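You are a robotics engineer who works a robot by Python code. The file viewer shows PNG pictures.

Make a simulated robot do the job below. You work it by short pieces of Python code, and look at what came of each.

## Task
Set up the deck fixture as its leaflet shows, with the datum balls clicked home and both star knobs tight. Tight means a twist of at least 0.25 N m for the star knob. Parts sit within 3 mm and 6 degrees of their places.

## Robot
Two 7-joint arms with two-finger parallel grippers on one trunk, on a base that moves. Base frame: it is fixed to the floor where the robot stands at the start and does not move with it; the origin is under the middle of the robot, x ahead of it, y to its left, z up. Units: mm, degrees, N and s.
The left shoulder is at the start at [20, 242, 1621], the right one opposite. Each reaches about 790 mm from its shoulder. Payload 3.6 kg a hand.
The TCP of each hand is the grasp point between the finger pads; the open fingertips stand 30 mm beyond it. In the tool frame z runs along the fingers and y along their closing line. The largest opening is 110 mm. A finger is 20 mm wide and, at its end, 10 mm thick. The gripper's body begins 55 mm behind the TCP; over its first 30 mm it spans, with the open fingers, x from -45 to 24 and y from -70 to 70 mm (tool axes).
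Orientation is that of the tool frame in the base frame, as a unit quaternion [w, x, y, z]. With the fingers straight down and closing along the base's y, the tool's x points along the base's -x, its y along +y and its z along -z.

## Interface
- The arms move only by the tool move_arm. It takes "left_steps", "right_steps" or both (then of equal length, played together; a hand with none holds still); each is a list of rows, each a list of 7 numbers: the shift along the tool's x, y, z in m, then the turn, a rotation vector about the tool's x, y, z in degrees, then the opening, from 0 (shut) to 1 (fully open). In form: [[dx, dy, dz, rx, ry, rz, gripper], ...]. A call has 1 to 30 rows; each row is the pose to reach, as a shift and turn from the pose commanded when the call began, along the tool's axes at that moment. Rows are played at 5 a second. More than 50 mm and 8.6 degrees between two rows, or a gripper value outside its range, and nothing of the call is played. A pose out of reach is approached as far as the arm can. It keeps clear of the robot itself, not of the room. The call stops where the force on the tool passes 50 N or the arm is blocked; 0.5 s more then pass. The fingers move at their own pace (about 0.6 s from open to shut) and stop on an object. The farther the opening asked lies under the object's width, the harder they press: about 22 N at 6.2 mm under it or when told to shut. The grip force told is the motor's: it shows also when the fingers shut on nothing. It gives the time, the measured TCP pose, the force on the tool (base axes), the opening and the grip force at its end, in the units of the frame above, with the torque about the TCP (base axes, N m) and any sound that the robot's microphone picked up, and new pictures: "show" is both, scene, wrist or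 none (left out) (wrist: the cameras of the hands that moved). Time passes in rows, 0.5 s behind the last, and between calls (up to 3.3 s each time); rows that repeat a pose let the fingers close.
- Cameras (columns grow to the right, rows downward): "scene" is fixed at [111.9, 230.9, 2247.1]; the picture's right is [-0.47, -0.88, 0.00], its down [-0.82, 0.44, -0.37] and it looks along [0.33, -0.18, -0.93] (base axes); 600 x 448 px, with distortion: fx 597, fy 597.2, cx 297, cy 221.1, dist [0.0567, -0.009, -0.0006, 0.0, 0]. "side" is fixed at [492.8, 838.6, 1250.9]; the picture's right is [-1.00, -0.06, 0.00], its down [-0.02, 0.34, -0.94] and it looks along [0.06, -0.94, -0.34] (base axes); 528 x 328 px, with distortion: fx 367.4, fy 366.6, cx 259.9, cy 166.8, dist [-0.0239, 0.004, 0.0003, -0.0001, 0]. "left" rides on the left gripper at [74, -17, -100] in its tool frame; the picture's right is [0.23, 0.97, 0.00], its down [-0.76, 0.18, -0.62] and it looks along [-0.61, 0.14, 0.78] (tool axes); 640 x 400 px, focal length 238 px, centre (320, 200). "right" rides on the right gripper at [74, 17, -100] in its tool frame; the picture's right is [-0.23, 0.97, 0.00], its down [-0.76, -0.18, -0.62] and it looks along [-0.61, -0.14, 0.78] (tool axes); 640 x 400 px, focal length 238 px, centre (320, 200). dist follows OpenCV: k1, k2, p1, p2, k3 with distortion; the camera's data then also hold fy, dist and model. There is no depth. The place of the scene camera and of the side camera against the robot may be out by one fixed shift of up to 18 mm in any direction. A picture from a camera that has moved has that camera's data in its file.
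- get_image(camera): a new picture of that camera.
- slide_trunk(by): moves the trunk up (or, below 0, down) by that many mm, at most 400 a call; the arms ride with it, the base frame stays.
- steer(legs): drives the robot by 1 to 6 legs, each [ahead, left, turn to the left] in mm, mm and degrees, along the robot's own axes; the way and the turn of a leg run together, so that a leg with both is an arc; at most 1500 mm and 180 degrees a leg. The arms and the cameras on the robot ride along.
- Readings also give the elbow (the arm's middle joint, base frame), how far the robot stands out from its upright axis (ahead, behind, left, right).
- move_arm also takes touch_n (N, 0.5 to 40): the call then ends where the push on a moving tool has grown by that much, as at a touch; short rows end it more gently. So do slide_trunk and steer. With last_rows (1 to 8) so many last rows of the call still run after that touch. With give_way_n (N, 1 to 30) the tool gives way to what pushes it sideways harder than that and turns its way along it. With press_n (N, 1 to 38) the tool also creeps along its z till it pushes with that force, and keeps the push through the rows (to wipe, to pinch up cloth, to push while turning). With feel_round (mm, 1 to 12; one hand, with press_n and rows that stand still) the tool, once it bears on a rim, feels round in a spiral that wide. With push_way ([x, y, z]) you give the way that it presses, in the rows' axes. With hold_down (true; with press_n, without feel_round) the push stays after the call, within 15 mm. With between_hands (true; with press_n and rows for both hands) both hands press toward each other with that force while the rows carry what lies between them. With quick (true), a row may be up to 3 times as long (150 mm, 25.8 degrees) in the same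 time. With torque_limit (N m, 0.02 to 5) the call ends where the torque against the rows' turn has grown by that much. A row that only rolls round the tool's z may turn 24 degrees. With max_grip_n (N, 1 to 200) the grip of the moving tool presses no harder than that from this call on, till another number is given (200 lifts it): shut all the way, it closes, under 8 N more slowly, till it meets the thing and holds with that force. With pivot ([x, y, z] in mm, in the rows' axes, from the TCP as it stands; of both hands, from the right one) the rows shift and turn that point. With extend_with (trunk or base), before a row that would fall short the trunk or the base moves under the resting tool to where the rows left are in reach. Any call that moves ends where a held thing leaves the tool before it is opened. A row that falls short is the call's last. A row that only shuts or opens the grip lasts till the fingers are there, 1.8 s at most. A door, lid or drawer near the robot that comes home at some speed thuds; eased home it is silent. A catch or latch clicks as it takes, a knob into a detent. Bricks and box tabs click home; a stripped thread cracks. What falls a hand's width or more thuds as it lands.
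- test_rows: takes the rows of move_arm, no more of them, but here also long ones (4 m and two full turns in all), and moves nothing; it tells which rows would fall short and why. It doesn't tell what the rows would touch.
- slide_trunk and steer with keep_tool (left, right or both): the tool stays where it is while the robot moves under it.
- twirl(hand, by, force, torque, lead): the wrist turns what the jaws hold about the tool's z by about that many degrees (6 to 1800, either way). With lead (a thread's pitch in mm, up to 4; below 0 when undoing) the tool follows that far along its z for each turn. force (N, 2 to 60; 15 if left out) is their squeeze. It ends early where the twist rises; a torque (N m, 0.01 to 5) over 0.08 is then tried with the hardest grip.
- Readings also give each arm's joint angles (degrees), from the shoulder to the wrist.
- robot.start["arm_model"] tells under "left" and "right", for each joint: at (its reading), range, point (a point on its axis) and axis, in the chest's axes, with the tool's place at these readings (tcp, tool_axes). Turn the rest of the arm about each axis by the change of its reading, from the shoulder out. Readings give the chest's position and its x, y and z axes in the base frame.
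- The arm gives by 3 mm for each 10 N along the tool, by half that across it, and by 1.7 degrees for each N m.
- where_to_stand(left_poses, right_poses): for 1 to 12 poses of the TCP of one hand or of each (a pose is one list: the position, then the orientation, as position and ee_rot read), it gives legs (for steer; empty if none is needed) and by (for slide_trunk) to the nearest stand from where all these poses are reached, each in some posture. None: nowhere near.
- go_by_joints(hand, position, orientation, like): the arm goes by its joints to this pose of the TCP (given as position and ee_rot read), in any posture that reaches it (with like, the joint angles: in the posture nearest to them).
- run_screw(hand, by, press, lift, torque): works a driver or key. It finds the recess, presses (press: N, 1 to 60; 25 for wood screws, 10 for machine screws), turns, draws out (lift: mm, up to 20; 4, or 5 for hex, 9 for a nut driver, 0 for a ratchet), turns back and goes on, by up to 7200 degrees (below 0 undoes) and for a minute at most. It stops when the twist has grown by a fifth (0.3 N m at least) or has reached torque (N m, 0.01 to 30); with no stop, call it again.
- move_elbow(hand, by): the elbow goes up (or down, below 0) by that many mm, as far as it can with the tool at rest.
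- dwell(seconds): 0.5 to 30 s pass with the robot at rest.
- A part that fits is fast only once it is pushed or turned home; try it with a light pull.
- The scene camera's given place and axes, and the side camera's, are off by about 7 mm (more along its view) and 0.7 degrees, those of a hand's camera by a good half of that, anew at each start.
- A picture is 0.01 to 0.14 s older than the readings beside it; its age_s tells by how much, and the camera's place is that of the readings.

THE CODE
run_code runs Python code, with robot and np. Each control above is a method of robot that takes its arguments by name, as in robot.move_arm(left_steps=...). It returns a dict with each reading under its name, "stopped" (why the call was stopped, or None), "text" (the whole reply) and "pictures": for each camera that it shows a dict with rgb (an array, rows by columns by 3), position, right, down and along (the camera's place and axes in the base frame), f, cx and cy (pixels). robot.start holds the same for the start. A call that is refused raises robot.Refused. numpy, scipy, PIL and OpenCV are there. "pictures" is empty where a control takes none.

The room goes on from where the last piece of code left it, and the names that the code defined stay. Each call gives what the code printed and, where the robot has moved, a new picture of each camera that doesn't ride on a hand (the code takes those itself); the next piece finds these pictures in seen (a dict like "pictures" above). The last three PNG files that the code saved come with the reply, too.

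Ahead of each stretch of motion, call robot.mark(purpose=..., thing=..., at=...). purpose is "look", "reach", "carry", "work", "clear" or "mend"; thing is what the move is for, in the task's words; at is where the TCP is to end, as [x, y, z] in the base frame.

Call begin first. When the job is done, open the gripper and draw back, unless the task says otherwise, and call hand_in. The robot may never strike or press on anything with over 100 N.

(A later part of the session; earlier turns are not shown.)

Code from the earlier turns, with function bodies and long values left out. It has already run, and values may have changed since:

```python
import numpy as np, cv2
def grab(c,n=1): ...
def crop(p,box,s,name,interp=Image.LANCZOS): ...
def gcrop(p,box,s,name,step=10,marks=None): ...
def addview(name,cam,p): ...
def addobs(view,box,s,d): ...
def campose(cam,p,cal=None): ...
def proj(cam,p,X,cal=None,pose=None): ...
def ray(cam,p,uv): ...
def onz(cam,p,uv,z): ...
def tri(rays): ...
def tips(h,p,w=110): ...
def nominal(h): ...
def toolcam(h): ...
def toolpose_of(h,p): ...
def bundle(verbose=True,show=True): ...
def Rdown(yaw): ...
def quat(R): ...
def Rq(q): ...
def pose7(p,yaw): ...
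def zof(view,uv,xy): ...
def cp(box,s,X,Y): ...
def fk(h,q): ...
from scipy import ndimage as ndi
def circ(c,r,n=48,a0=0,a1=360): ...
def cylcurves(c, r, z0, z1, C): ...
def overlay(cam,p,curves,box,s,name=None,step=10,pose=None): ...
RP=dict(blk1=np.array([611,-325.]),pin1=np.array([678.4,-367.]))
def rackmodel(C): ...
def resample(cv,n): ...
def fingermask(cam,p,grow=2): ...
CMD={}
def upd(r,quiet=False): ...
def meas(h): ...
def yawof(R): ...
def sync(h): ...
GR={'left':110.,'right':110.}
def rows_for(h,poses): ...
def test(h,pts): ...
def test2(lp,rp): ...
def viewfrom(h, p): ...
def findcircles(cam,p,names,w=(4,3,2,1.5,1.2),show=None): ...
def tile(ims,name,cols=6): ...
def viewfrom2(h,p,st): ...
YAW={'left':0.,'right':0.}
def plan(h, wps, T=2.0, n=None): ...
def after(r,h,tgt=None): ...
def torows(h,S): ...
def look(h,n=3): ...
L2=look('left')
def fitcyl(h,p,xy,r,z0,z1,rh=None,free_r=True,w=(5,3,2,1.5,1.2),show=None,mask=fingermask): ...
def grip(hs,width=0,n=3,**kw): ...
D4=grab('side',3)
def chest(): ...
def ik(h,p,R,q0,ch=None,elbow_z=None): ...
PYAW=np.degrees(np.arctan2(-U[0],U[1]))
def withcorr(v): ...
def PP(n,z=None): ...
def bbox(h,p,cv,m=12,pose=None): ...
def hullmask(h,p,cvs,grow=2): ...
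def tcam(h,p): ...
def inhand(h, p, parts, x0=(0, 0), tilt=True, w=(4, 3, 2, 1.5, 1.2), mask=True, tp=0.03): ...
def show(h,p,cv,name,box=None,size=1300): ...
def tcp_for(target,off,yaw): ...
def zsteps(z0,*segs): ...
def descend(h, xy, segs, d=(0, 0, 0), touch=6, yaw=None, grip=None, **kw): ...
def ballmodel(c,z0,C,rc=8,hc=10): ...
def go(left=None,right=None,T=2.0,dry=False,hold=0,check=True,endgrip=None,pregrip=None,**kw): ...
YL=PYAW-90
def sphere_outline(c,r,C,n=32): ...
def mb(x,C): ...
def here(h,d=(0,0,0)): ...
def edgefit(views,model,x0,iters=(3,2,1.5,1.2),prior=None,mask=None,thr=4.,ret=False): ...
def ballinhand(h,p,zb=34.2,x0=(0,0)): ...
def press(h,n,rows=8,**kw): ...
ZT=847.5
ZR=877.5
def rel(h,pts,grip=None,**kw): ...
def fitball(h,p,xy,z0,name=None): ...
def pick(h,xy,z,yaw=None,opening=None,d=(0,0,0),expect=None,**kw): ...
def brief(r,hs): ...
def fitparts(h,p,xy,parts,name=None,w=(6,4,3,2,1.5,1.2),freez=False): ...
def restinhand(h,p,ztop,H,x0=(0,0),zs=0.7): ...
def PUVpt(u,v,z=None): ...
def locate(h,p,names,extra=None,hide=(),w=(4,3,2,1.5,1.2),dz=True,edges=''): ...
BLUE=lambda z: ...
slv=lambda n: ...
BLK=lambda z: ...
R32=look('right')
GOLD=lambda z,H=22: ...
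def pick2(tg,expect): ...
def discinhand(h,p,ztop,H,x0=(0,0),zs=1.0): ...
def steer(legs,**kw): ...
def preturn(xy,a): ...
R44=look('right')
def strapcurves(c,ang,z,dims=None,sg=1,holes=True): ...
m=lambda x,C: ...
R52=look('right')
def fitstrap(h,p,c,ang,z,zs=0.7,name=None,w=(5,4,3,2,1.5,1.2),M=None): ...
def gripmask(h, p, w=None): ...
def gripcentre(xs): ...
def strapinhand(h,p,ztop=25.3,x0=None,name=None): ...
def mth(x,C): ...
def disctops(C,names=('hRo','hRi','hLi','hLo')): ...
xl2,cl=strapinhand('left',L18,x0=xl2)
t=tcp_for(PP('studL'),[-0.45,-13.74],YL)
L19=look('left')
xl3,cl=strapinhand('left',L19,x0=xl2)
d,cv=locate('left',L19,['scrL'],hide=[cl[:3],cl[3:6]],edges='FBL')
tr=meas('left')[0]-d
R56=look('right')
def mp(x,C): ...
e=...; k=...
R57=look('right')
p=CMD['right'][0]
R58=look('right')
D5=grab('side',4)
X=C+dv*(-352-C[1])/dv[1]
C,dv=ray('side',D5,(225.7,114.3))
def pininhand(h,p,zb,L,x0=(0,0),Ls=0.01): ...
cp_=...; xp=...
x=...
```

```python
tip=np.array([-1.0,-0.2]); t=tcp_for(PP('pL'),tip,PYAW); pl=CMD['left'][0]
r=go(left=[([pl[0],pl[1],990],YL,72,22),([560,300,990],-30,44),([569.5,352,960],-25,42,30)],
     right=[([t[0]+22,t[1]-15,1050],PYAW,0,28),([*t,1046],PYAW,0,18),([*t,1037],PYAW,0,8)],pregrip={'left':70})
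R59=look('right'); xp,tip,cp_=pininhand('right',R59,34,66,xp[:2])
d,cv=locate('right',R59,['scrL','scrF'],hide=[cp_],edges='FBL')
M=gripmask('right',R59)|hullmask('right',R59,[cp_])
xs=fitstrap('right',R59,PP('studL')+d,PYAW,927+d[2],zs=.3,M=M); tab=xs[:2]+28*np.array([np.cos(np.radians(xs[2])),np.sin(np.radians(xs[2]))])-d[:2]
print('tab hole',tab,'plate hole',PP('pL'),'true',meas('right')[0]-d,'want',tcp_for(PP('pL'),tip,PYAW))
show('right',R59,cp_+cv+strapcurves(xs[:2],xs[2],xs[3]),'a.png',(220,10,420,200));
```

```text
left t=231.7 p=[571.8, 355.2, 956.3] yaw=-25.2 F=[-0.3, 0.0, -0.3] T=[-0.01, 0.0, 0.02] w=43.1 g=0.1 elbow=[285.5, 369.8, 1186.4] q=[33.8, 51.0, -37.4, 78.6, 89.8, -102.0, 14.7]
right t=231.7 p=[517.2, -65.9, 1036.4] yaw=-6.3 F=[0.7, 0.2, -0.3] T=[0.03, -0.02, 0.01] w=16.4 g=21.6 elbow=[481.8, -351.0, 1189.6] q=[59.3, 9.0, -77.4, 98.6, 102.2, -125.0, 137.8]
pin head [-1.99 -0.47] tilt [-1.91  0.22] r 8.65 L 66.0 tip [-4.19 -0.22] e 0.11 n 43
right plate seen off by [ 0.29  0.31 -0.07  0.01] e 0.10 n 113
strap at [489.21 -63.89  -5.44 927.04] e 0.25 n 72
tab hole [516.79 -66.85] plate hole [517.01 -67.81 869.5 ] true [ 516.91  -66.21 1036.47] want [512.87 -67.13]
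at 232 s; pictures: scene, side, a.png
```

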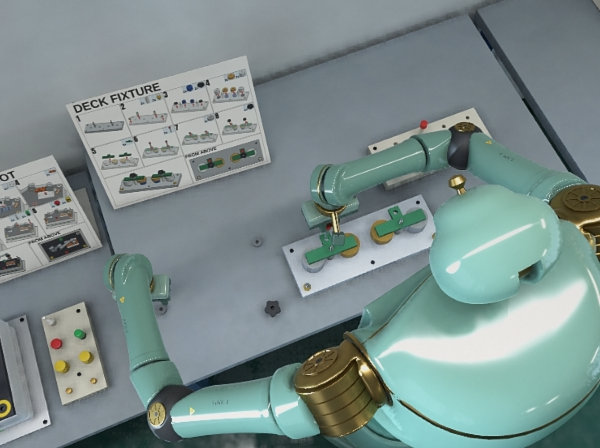

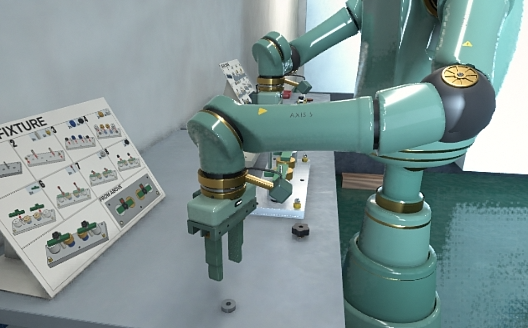

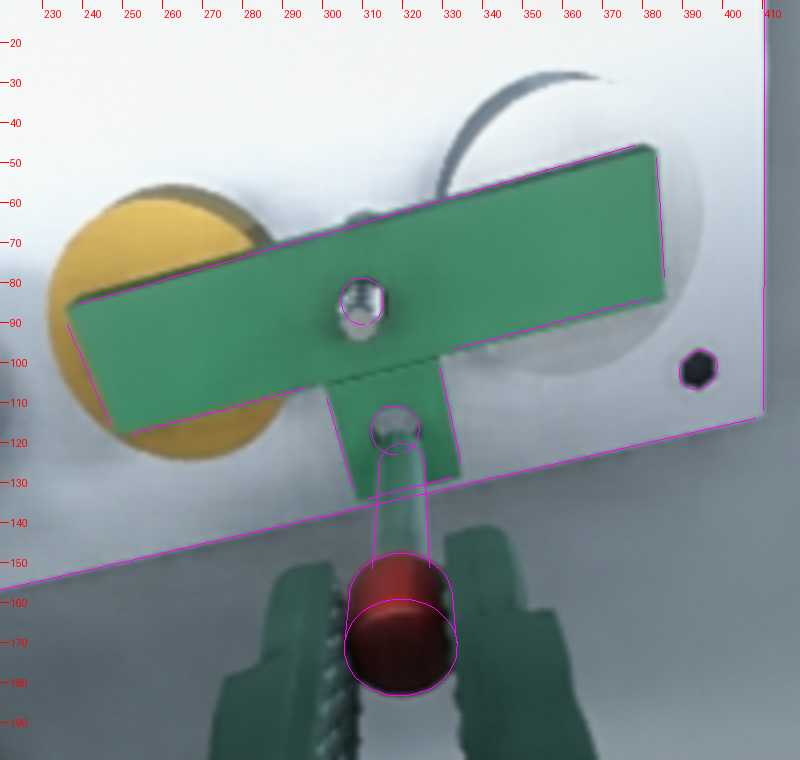

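```python
def fittab(h,p,n,d,hide=()):
    M=gripmask(h,p)|(hullmask(h,p,hide,1) if len(hide) else False)
    def m(x,C):
        cv=strapcurves(x[:2],x[2],x[3]); return [cv[i] for i in(1,2,3,5,6,7,9)]
    c=PP('stud'+n)+d
    x,e,k=edgefit([(h,p,None)],m,[c[0],c[1],PYAW,927+d[2]],prior=[1,1,2,.3],ret=True,iters=(2.5,2,1.5,1.2),mask=lambda c_,p_:M)
    tab=x[:2]+28*np.array([np.cos(np.radians(x[2])),np.sin(np.radians(x[2]))])-d[:2]
    print('strap',x[:2]-d[:2],'ang %.2f z %.1f'%(x[2],x[3]-d[2]),'tab hole',tab,'plate hole',PP('p'+n)[:2],'e %.2f n %d'%(e,k)); return tab,m(x,None)
def pincurves(p,head,tip,zb=34,L=66):
    C=campose('right',toolcam('right'))[0]; cv=cylcurves(head,8.4,zb,zb-16,C)+cylcurves(head,5,zb+L-1,zb+12,C)[1:]; s=(np.array(tip)-np.array(head))/L
    return [p['tcp']+(c+np.stack([s[0]*(c[:,2]-zb),s[1]*(c[:,2]-zb),0*c[:,0]],1))@p['Rt'].T for c in cv]
tip=np.array([-1.0,-0.2]); cp_=pincurves(R59,[-1.7,-0.44],tip)
tab,cv=fittab('right',R59,'L',d,[cp_])
tile([overlay('right',R59,cv+cp_,(285,90,355,190),9),gcrop(R59,(285,90,355,190),9,'a.png')],'a.png')
```

```text
strap [489.57 -63.84] ang -6.28 z 926.8 tab hole [517.4  -66.91] plate hole [517.01 -67.81] e 0.12 n 53
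at 232 s; pictures: a.png
```

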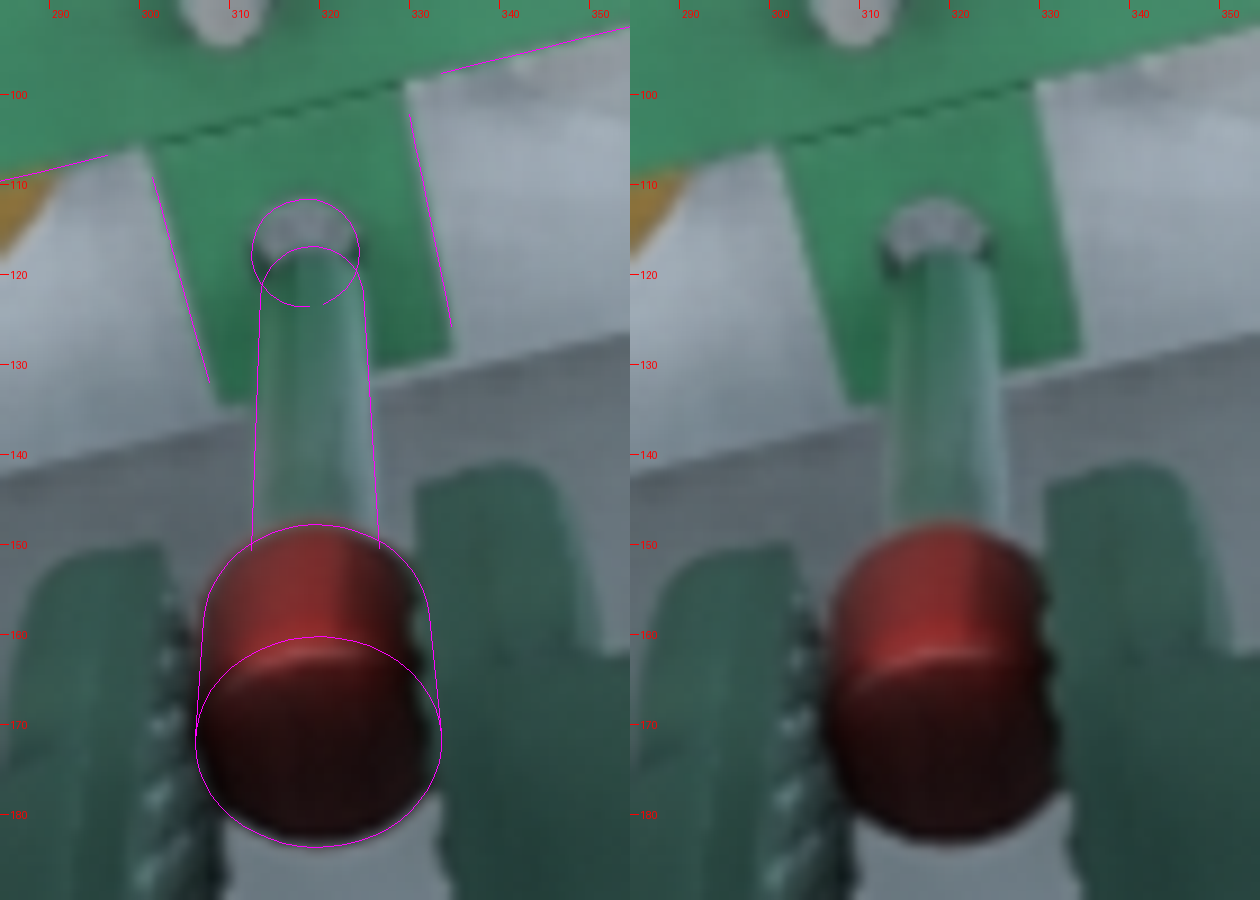

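```python
def descend_path(h,pts,d,touch=8,yaw=None):
    p=meas(h)[0]-np.array(d); CMD[h]=(p,CMD[h][1]); y=YAW[h] if yaw is None else yaw; S=[]; z=p[2]; xy0=None
    for xy,zt,st in pts:
        zs=zsteps(z,(zt,st)); xy0=np.array(xy) if xy0 is None else xy0
        for i,zz in enumerate(zs): S.append([*(xy0+(np.array(xy)-xy0)*(i+1)/len(zs)),zz,y,GR[h]])
        z=zt; xy0=np.array(xy)
    S=np.array(S); r=upd(robot.move_arm(**{h+'_steps':torows(h,S)},touch_n=touch)); after(r,h,S[-1]); brief(r,[h]); return r
t1=tcp_for((tab*0.8+PP('pL')[:2]*0.2),tip,PYAW); t2=tcp_for(PP('pL'),tip,PYAW)+[0,0.15]
r=descend_path('right',[(t1,1031,2.8),(t1,1023,2),(t2,974,12),(t2,958.5,1.9)],d,touch=9,yaw=PYAW)
R60=look('right'); d,cv=locate('right',R60,['scrL'],edges='BL'); tr=meas('right')[0]-d; print('true',tr,t2,'head bottom',tr[2]-34)
show('right',R60,cv+pincurves(R60,[-1.7,-0.44],tip)[:4],'a.png',(200,10,440,220));
```

```text
right t=236.9 p=[516.7, -66.9, 961.1] yaw=-6.3 F=[1.0, 0.8, 2.8] T=[0.02, -0.06, -0.02] w=16.4 g=21.8 elbow=[445.7, -350.6, 1149.4] q=[49.4, 8.0, -77.3, 90.7, 86.1, -116.0, 125.6]
right plate seen off by [1.27 0.04 0.01 0.08] e 0.12 n 75
true [515.43 -66.94 961.09] [516.03 -67.35] head bottom 927.0939711037049
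at 237 s; pictures: scene, side, a.png
```

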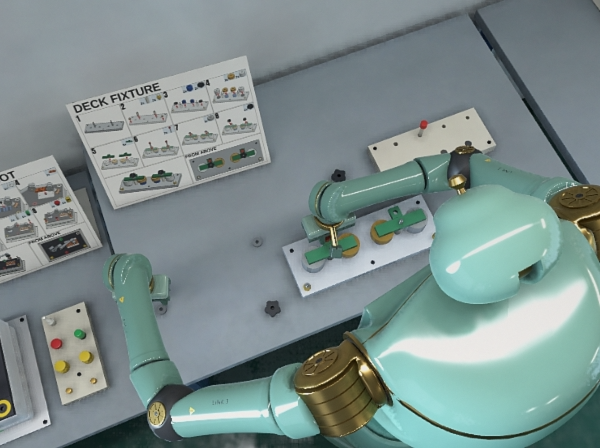

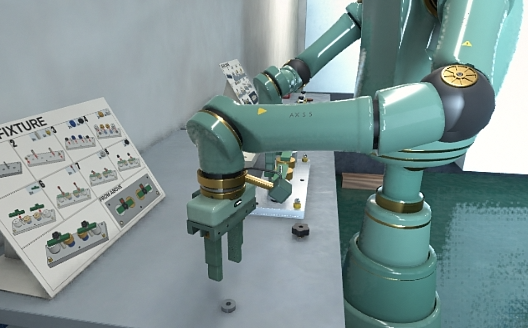

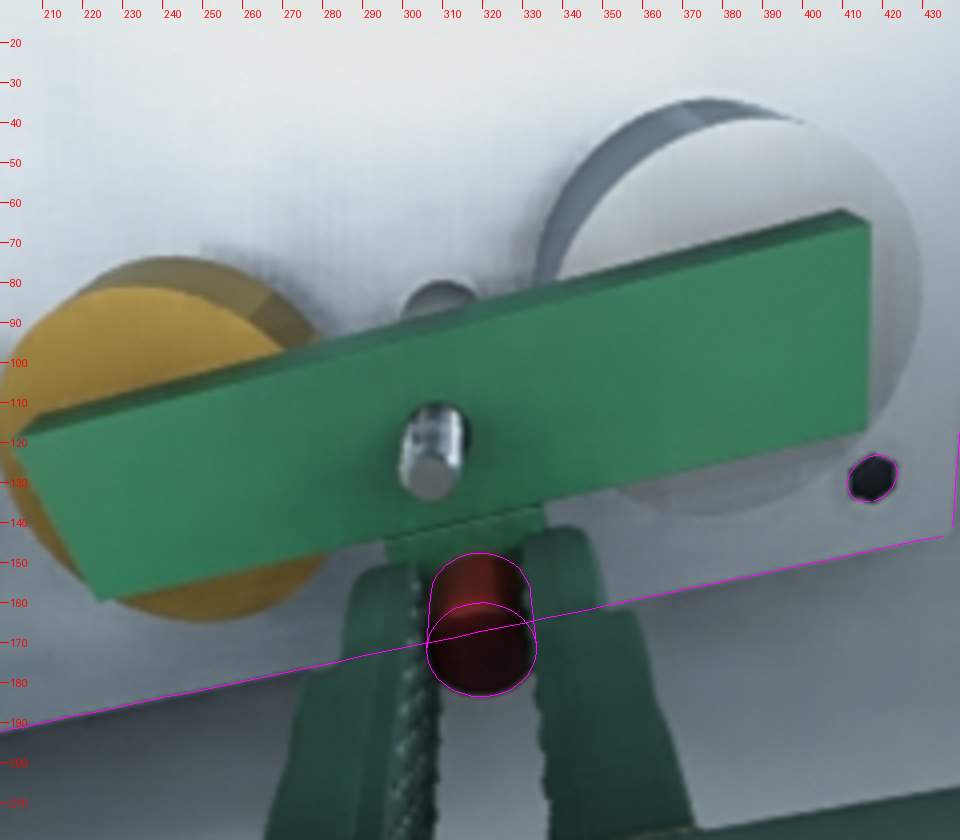

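```python
p=CMD['right'][0]; RP['pin2']=np.array([670.5,-437.0])
robot.mark(purpose='reach',thing='second pin',at=[670,-437,956])
r=go(right=[([p[0],p[1],995],PYAW,30,20),([p[0]+30,p[1]-35,1002],PYAW,32),([665,-425,1000],PYAW,36),([*RP['pin2'],988],PYAW,36,12)],pregrip=29)
R61=look('right')
x,e,k=edgefit([('right',R61,None)],lambda x,C:cylcurves(x[:2],8.45,921,937,C)+cylcurves(x[2:4],6,ZR,ZR+8,C)[1:2],[*RP['pin2'],*RP['pin2']],prior=[4,4,4,4],mask=fingermask,ret=True,iters=(5,4,3,2,1.5,1.2)); print(x,e,k)
assert np.linalg.norm(x[:2]-RP['pin2'])<4 and e<0.3 and k>40
r=pick('right',(x[:2]+x[2:4])/2,955.5,PYAW,30,expect=17)
R62=look('right'); zb=(meas('right')[0][2]+955.5)/2-920.8
hole=edgefit([('right',tcam('right',R62),None)],lambda x,C:[circ([x[0],x[1],zb+43.3],6,20,-100,100)],[0,0],iters=(3,2,1.5)); print('rack hole in tool frame',hole,'zb',zb)
p=CMD['right'][0]
robot.mark(purpose='carry',thing='second pin to the right strap',at=[497,-247,962])
t=tcp_for(PP('pR'),hole,PYAW)
r=go(right=[([p[0],p[1],p[2]+35],PYAW,0,14),([p[0]-25,p[1]+25,1048],PYAW,0,35),([t[0]+22,t[1]-15,1049],PYAW,0),([*t,1046],PYAW,0,18),([*t,1038],PYAW,0,8)])
R63=look('right')
tile([gcrop(R62,(285,90,355,190),9,'a.png'),gcrop(R63,(285,90,355,190),9,'a.png')],'a.png'); crop(R63,(160,0,480,220),4,'b.png');
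```

```text
right t=241.0 p=[669.6, -438.5, 984.4] yaw=-6.1 F=[-0.1, -0.1, 0.1] T=[0.01, 0.01, 0.01] w=35.7 g=0.1 elbow=[408.9, -549.6, 1207.1] q=[47.6, 46.9, -52.2, 79.2, 95.0, -105.2, 67.2]
[ 669.61 -437.71  669.38 -437.57] 0.10128889922378602 95
right t=242.8 p=[670.1, -437.6, 955.7] yaw=-6.7 F=[0.6, 1.3, 0.2] T=[0.0, -0.03, -0.02] w=30.7 g=0.1 elbow=[401.4, -542.3, 1198.3] q=[45.2, 45.1, -52.3, 76.4, 90.0, -100.1, 64.3]
right t=243.6 p=[670.4, -437.7, 955.3] yaw=-6.7 F=[0.1, -0.5, 0.2] T=[-0.03, 0.01, 0.03] w=16.7 g=21.9 elbow=[402.3, -540.8, 1195.1] q=[45.2, 45.0, -52.3, 76.2, 89.9, -100.1, 64.2]
  >> ['right_mean force: [0.01, -0.24, -0.04]']
rack hole in tool frame [0.65 1.02] zb 34.60000000000002
right t=246.9 p=[496.4, -247.0, 1038.8] yaw=-6.1 F=[-0.3, 0.3, -0.2] T=[-0.03, 0.0, -0.01] w=16.7 g=22.0 elbow=[422.9, -527.6, 1200.8] q=[52.5, 42.4, -71.5, 125.2, 102.7, -121.3, 128.4]
at 247 s; pictures: scene, side, a.png, b.png
```

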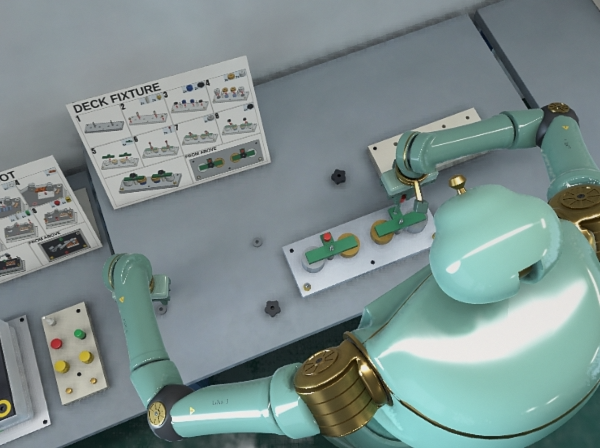

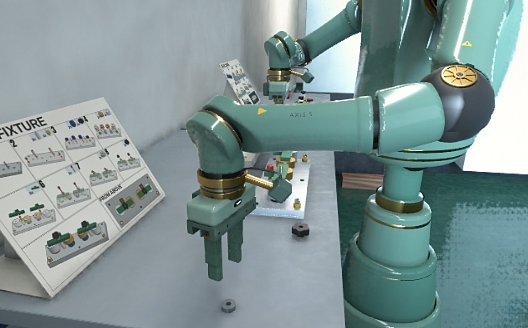

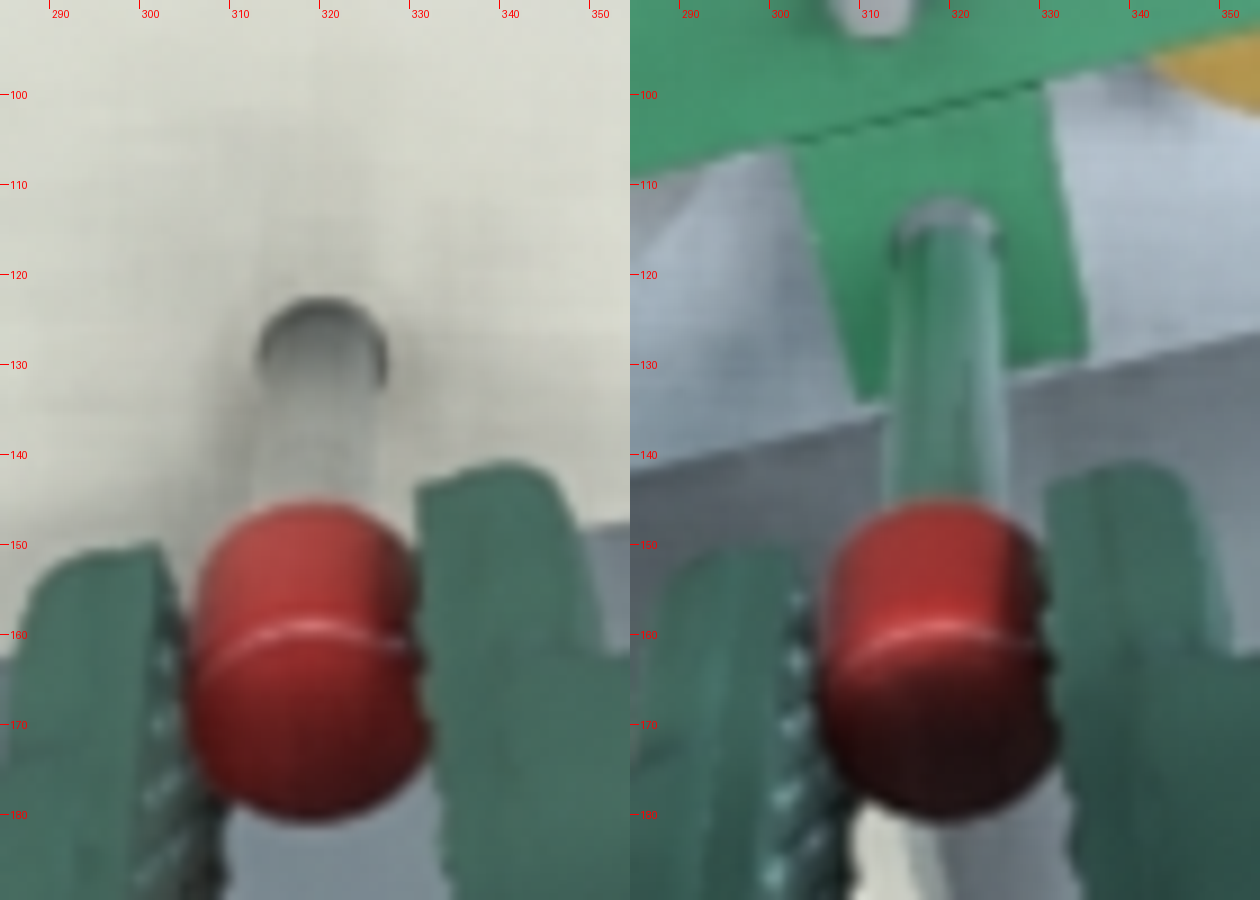

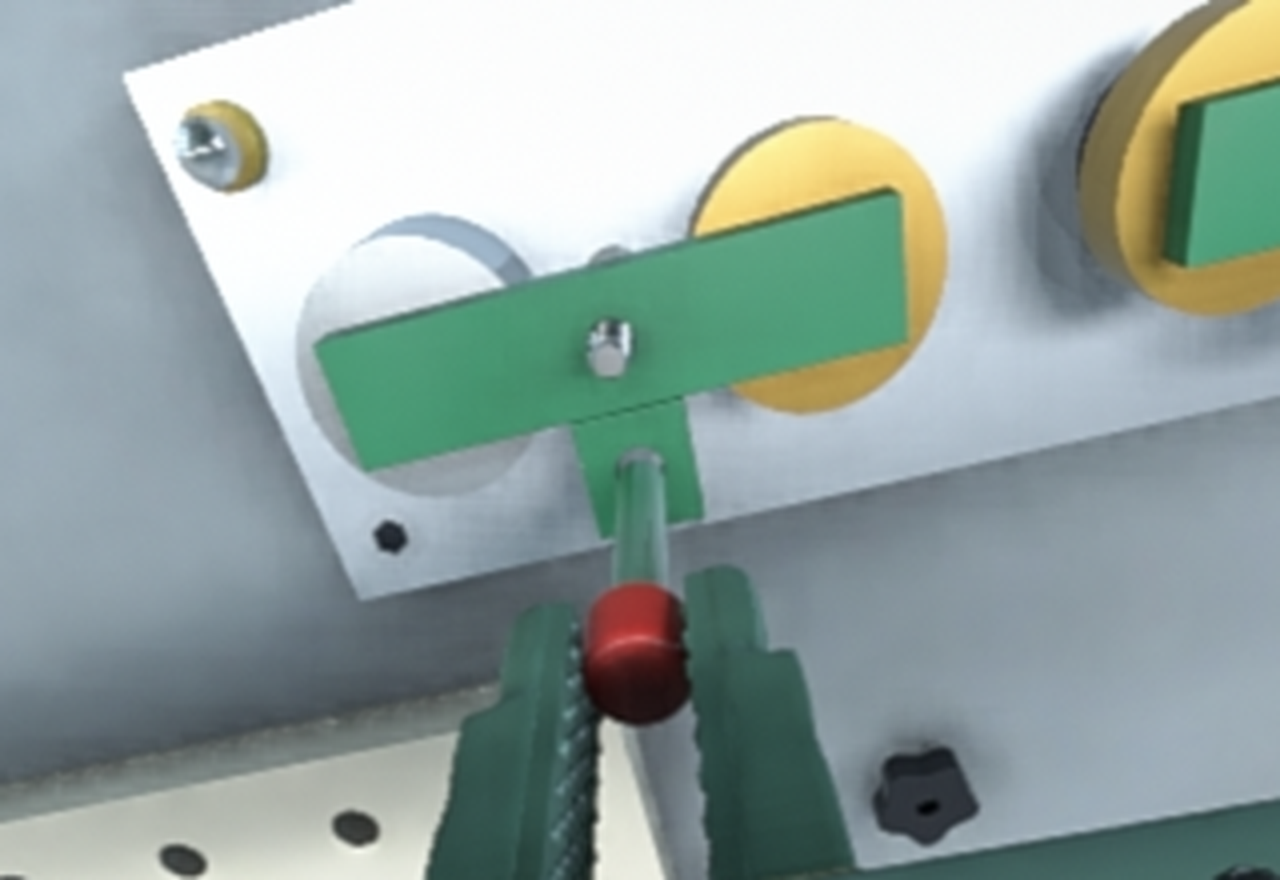

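```python
def pinfit2(p,zb,head0,tip0):
    q=tcam('right',p)
    hx,e,k=edgefit([('right',q,None)],lambda x,C:(lambda c:[c[0][14:36],c[1]]+c[2:])(cylcurves(x,8.4,zb,zb-16,C)),head0,prior=[3,3],mask=lambda c,pp:gripmask('right',pp,18),ret=True,iters=(2,1.5,1.2))
    def m(x,C):
        cv=cylcurves(x[:2],5,zb+65,zb+30,C)[1:]; s=(x[:2]-hx)/66
        return [c+np.stack([s[0]*(c[:,2]-zb-66),s[1]*(c[:,2]-zb-66),0*c[:,0]],1) for c in cv]
    x,e2,k2=edgefit([('right',q,None)],m,tip0,prior=[2,2],ret=True,iters=(1.3,1,0.8),thr=2.5); print('head',hx,e,k,'tip',x,e2,k2); return hx,x
pinfit2(R58,34,[-1.7,-.44],[-1,-.2]); pinfit2(R59,34,[-1.7,-.44],[-1,-.2]); hd,tip=pinfit2(R63,34.6,[0,-.44],[1.3,0.4])
cp_=pincurves(R63,hd,tip,34.6)
d,cv=locate('right',R63,['scrR'],hide=[cp_],edges='FBR')
tab,cv2_=fittab('right',R63,'R',d,[cp_]); print('true',meas('right')[0]-d,'want',tcp_for(tab,tip,PYAW),tcp_for(PP('pR'),tip,PYAW))
overlay('right',R63,cv2_+cp_,(285,90,355,190),10,'a.png');
```

```text
head [-1.74 -0.49] 0.10250568640660303 27 tip [-1.06 -0.14] 0.07088365226858115 33
head [-1.73 -0.51] 0.07746542600415071 28 tip [-1.18 -0.06] 0.08822600172447813 29
head [-0.17 -0.52] 0.05375618243348538 30 tip [0.75 0.77] 0.11319433548919006 30
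right plate seen off by [-1.04 -0.33  0.82  0.06] e 0.07 n 100
strap [ 470.31 -243.91] ang -6.22 z 926.8 tab hole [ 498.14 -246.94] plate hole [ 497.44 -246.74] e 0.13 n 53
true [ 497.44 -246.67 1037.98] want [ 498.81 -247.8 ] [ 498.11 -247.59]
at 247 s; pictures: a.png
```

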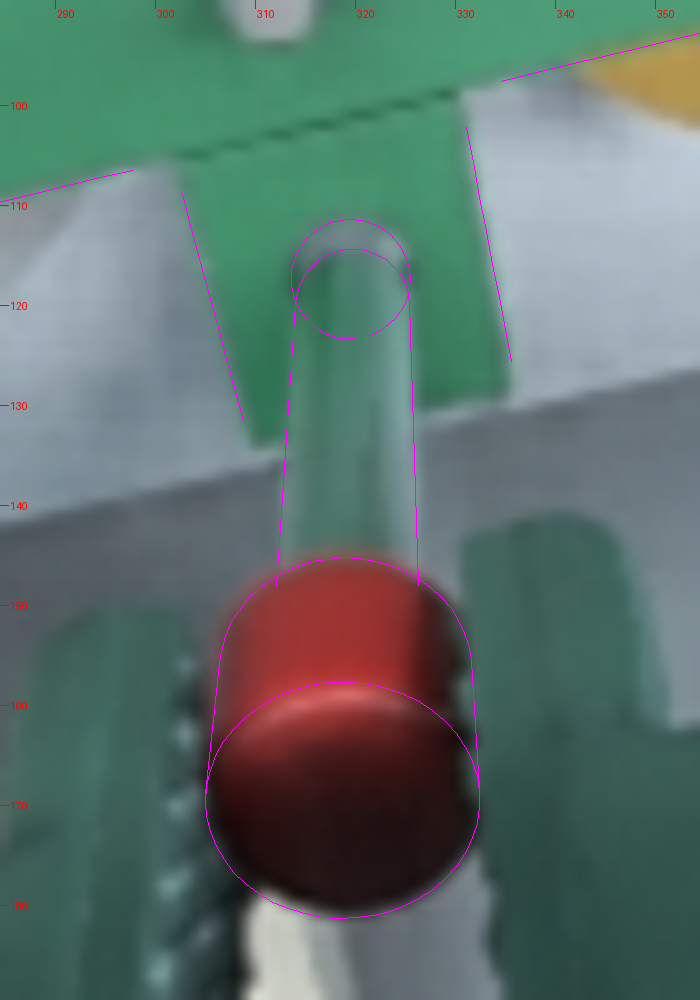

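```python
t1=tcp_for(tab*0.8+PP('pR')[:2]*0.2,tip,PYAW); t2=tcp_for(PP('pR'),tip,PYAW)+[0,0.25]
r=descend_path('right',[(t1,1032,2.8),(t1,1023.5,2),(t2,974.5,12),(t2+[-0.3,0.3],959,1.9)],d,touch=9,yaw=PYAW)
R64=look('right'); d,cv=locate('right',R64,['scrR'],edges='BR'); tr=meas('right')[0]-d; print('true',tr,t2,'head bottom',tr[2]-34.6)
show('right',R64,cv+pincurves(R64,hd,tip,34.6)[:4],'a.png',(180,10,440,220))
L20=look('left'); crop(L20,(160,0,480,240),4,'b.png')
WASH=lambda z:[(12,z-0.5,z+7.5,'all'),(4.3,z+7.5,z+7.5,'top')]
wb,e,k=fitparts('left',L20,[570,353],WASH(ZT),'c.png',freez=True)
```

```text
right t=252.4 p=[498.1, -249.0, 960.6] yaw=-6.2 F=[0.9, 1.2, 3.5] T=[-0.02, -0.01, 0.01] w=16.7 g=21.2 elbow=[392.9, -520.5, 1159.8] q=[40.4, 40.1, -70.0, 116.5, 85.3, -111.5, 115.6]
right plate seen off by [ 0.24 -2.47 -0.45  0.07] e 0.14 n 83
true [ 497.86 -246.53  961.05] [ 498.11 -247.34] head bottom 926.4547232170002
part at [571.07 352.77   0.26] off [ 1.07 -0.23] e 0.08 n 105
at 252 s; pictures: scene, side, a.png, b.png, c.png
```

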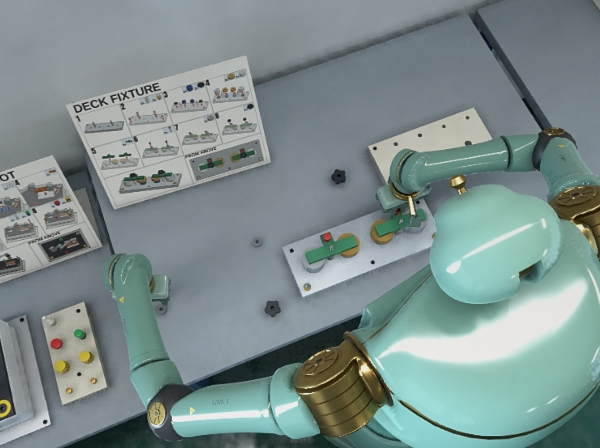

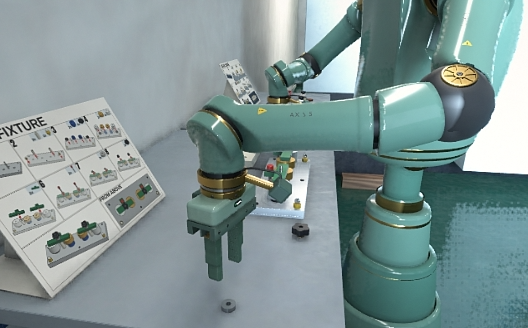

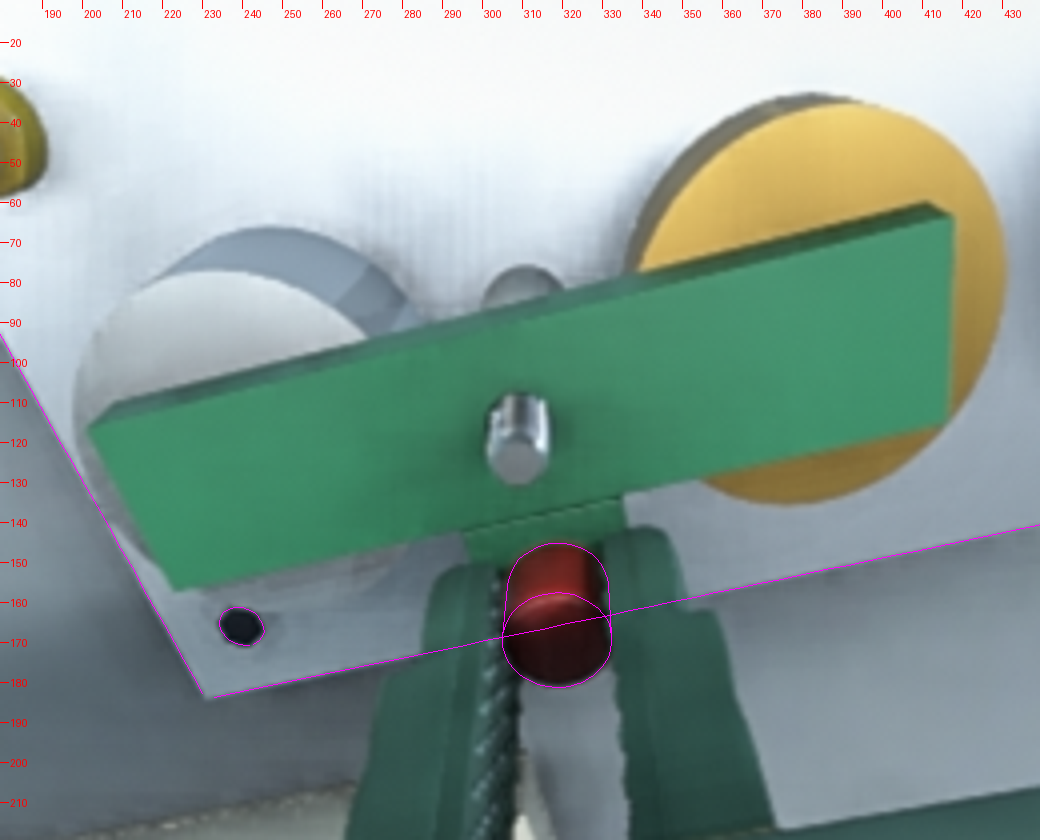

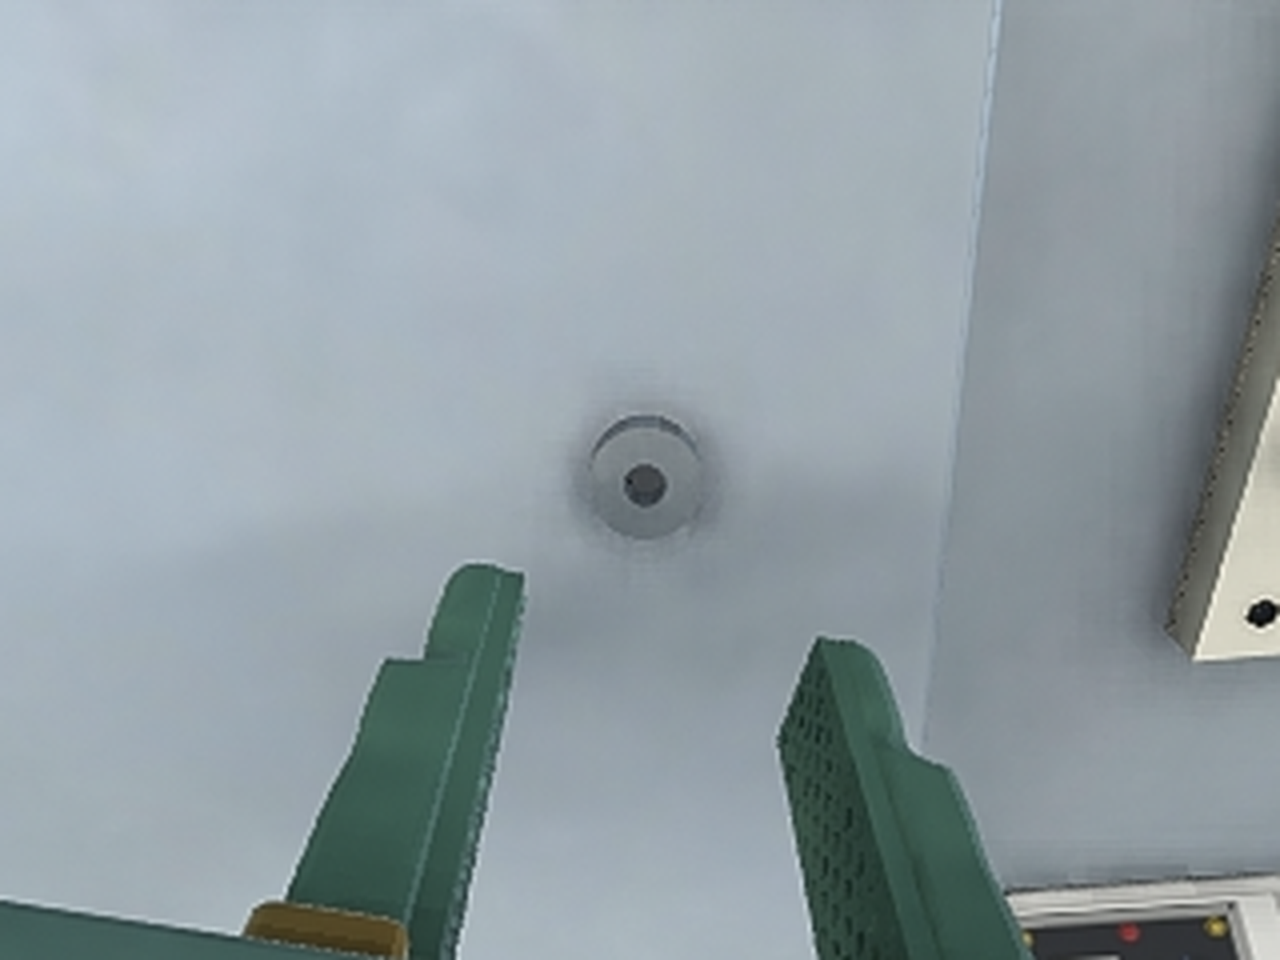

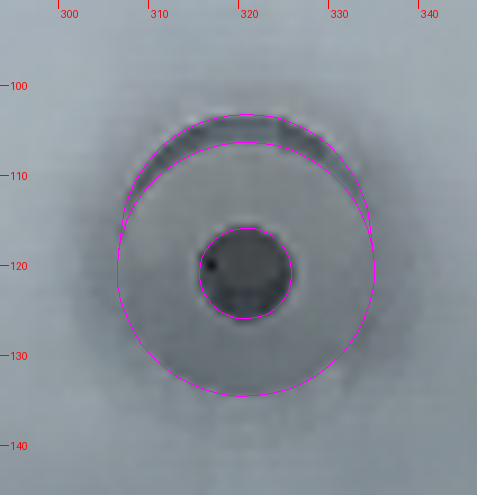

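```python
def star(c,phi,z,r0,a,n=90,b=0):
    th=np.linspace(0,2*np.pi,n,endpoint=False); r=r0+a*np.cos(5*(th-np.radians(phi)))+b*np.cos(10*(th-np.radians(phi)))
    return np.stack([c[0]+r*np.cos(th),c[1]+r*np.sin(th),np.full(n,float(z))],1)
def initphi(h,p,c,z):
    g=p['rgb'].astype(float).mean(2); best=None
    gm=np.hypot(ndi.sobel(g,0),ndi.sobel(g,1))
    for phi in range(0,72,3):
        uv=proj(h,p,star(c,phi,z,18,2.2)); s=ndi.map_coordinates(ndi.gaussian_filter(gm,1),[uv[:,1],uv[:,0]],order=1).mean()
        if best is None or s>best[0]: best=(s,phi)
    return best[1]
c=onz('right',R44,cp((0,0),2.5,1153,282),869.5); phi=initphi('right',R44,c,869.5); print(c,phi)
m=lambda x,C:[star(x[:2],x[2],x[3],x[4],x[5],90,x[7]),circ([x[0],x[1],x[3]],x[6],24)]
x,e,k=edgefit([('right',R44,None)],m,[c[0],c[1],phi,869.5,18,2.2,4.2,0],prior=[2,2,10,.3,2,1,1,1],ret=True,iters=(3,2,1.5,1.2)); print('knobR',x,e,k); KR=x.copy()
show('right',R44,m(x,None)+[star(x[:2],x[2],x[3]-12,x[4],x[5],90,x[7])],'a.png',(410,65,510,155))
c=onz('left',L2,cp((0,0),2.5,614,320),868.5); phi=initphi('left',L2,c,868.5)
x,e,k=edgefit([('left',L2,None)],m,[c[0],c[1],phi,868.5,18,2.2,4.2,0],prior=[2,2,10,.3,2,1,1,1],ret=True,iters=(3,2,1.5,1.2)); print('knobL',x,e,k); KL=x.copy()
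show('left',L2,m(x,None)+[star(x[:2],x[2],x[3]-12,x[4],x[5],90,x[7])],'b.png',(205,85,290,165))
tile([gcrop(R52,(550,140,640,210),8,'c.png'),gcrop(D4,(282,212,322,247),16,'c.png')],'c.png')
r=robot.test_rows(left_steps=rows_for('left',[(p,Rdown(y),40) for p,y in[([571,353,1000],-25),([571,353,1000],-25),([475,-230,1000],-25),([470,-244,962],-25)]]),right_steps=rows_for('right',[(p,Rdown(y),40) for p,y in[([498,-247,1000],-6),([672,-193,980],20),([672,-193,980],20),([672,-193,980],20)]])); print(r['text'])
r=robot.test_rows(left_steps=rows_for('left',[(p,Rdown(y),40) for p,y in[([571,353,1000],-25),([571,353,1000],-25),([475,-230,1000],-25),([470,-244,962],-25)]]),right_steps=rows_for('right',[(p,Rdown(y),40) for p,y in[([498,-247,1000],-6),([660,-400,1000],20),([660,-400,1000],20),([660,-400,1000],20)]])); print(r['text'])
```

```text
[ 671.54 -191.73  869.5 ] 66
knobR [ 671.3  -191.63   65.21  869.5    17.39    2.28    4.37   -0.02] 0.14371904761528415 93
knobL [443.69 117.39   8.5  868.5   17.64   2.26   4.42   0.02] 0.12323360142550209 106
every row is in reach
every row is in reach
at 252 s; pictures: scene, side, a.png, b.png, c.png
```

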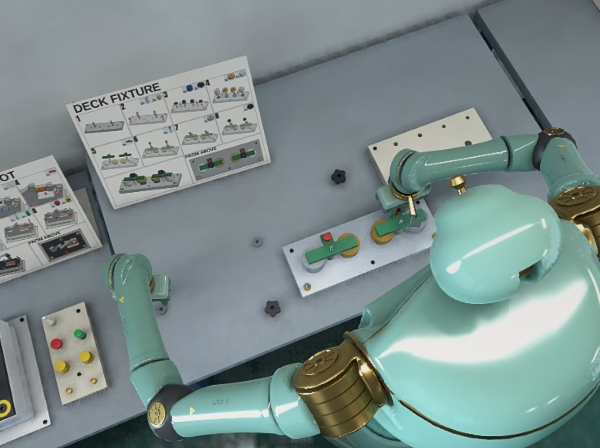

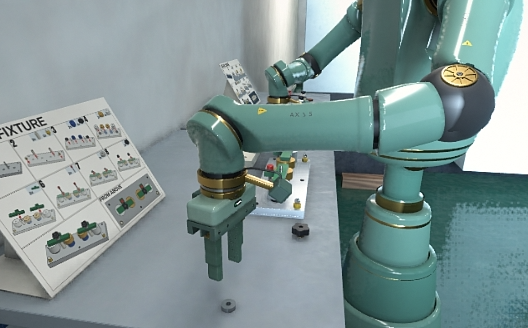

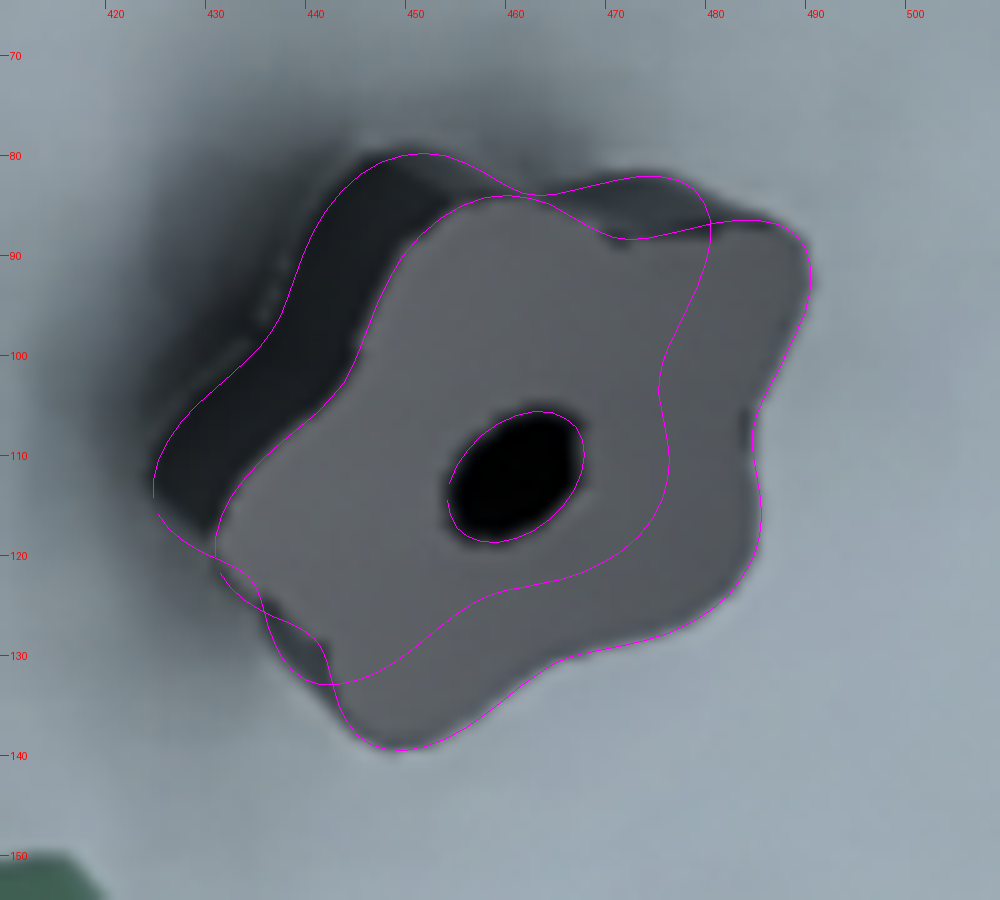

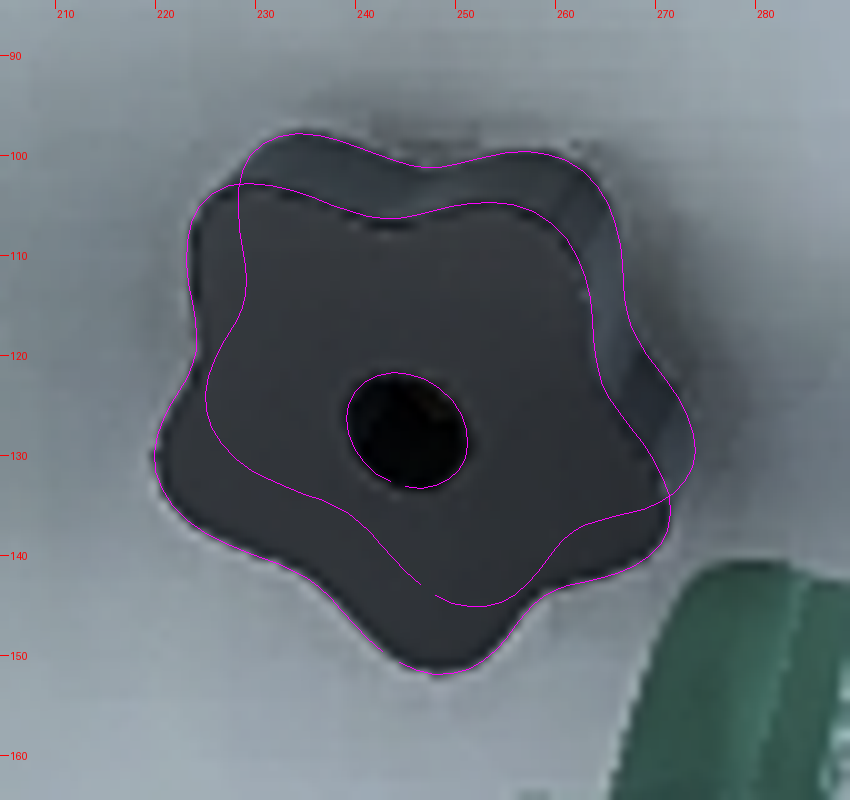

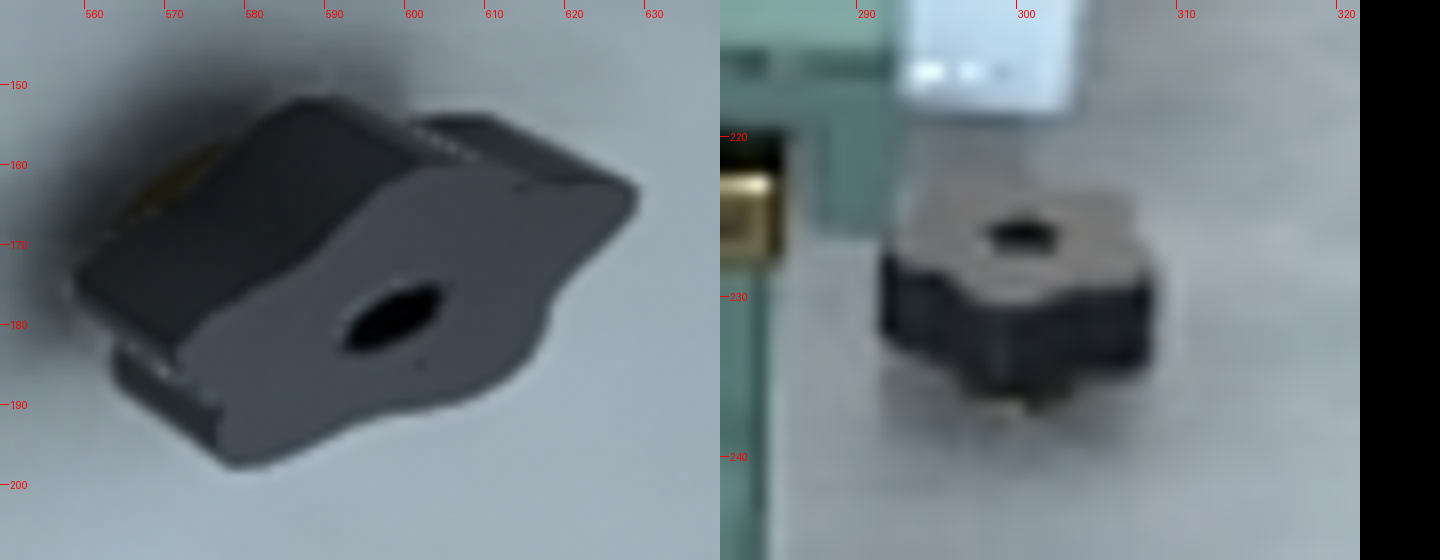

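```python
p=CMD['right'][0]
robot.mark(purpose='clear',thing='second pin, on toward the right star knob',at=[671,-192,960])
r=go(right=[([p[0],p[1],996],PYAW,30,20),([660,-195,990],75,54),([671.3,-191.6,965],83.2,56,20)],pregrip=29)
robot.mark(purpose='reach',thing='first washer',at=[571,353,882])
r=pick('left',wb,882.0,-25,36,expect=24)
L21=look('left')
def washinhand(h,p,ztop,x0=(0,0)):
    q=tcam(h,p)
    def m(x,C):
        cv=cylcurves(x[:2],12,x[2]+8,x[2],C)+[circ([x[0],x[1],x[2]],4.3,24)]
        return [c+np.stack([0*c[:,0],0*c[:,0],x[3]*(c[:,0]-x[0])],1) for c in cv]
    x,e,k=edgefit([(h,q,None)],m,[*x0,ztop,0],prior=[5,2,.7,.01],mask=lambda c,pp:fingermask(c,pp,1),ret=True,iters=(4,3,2,1.5,1.2))
    print(h,'washer in hand',x[:3],'tilt %.2f e %.2f n %d'%(np.degrees(x[3]),e,k)); return x,[p['tcp']+c@p['Rt'].T for c in m(x,campose(h,q)[0])]
xw,cw=washinhand('left',L21,26.7); show('left',L21,cw,'b.png')
p=CMD['left'][0]; t=tcp_for(PP('studR'),xw,-20)
W=[([p[0],p[1],925],None,0,25),([p[0]-10,p[1]-70,1000],-20,0),([t[0]+3,t[1]+15,1003],-20,0),([*t,1000],-20,0,15),([*t,989],-20,0,10)]
go(left=W,dry=True);
```

```text
right t=257.5 p=[672.2, -190.7, 964.4] yaw=83.3 F=[0.4, 0.0, 0.3] T=[-0.03, 0.0, 0.02] w=55.5 g=0.0 elbow=[466.4, -396.9, 1174.9] q=[54.1, 16.4, -63.2, 69.5, 85.9, -107.6, 0.6]
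left t=261.1 p=[568.4, 350.9, 882.2] yaw=-25.2 F=[0.8, -0.2, -1.0] T=[0.0, 0.02, 0.04] w=35.9 g=0.1 elbow=[294.7, 340.8, 1161.4] q=[31.6, 43.8, -38.6, 66.0, 80.1, -90.0, 4.3]
left t=261.9 p=[569.5, 350.3, 881.9] yaw=-25.2 F=[-0.7, 1.0, 0.2] T=[-0.01, -0.01, -0.01] w=22.5 g=22.2 elbow=[294.7, 340.8, 1161.4] q=[31.6, 43.9, -38.6, 66.2, 80.2, -90.1, 4.6]
  >> ['left_mean force: [-0.05, 0.12, 0.06]']
left washer in hand [-0.42  0.25 26.59] tilt -0.03 e 0.11 n 71
21 rows; every row is in reach
at 262 s; pictures: scene, side, b.png
```

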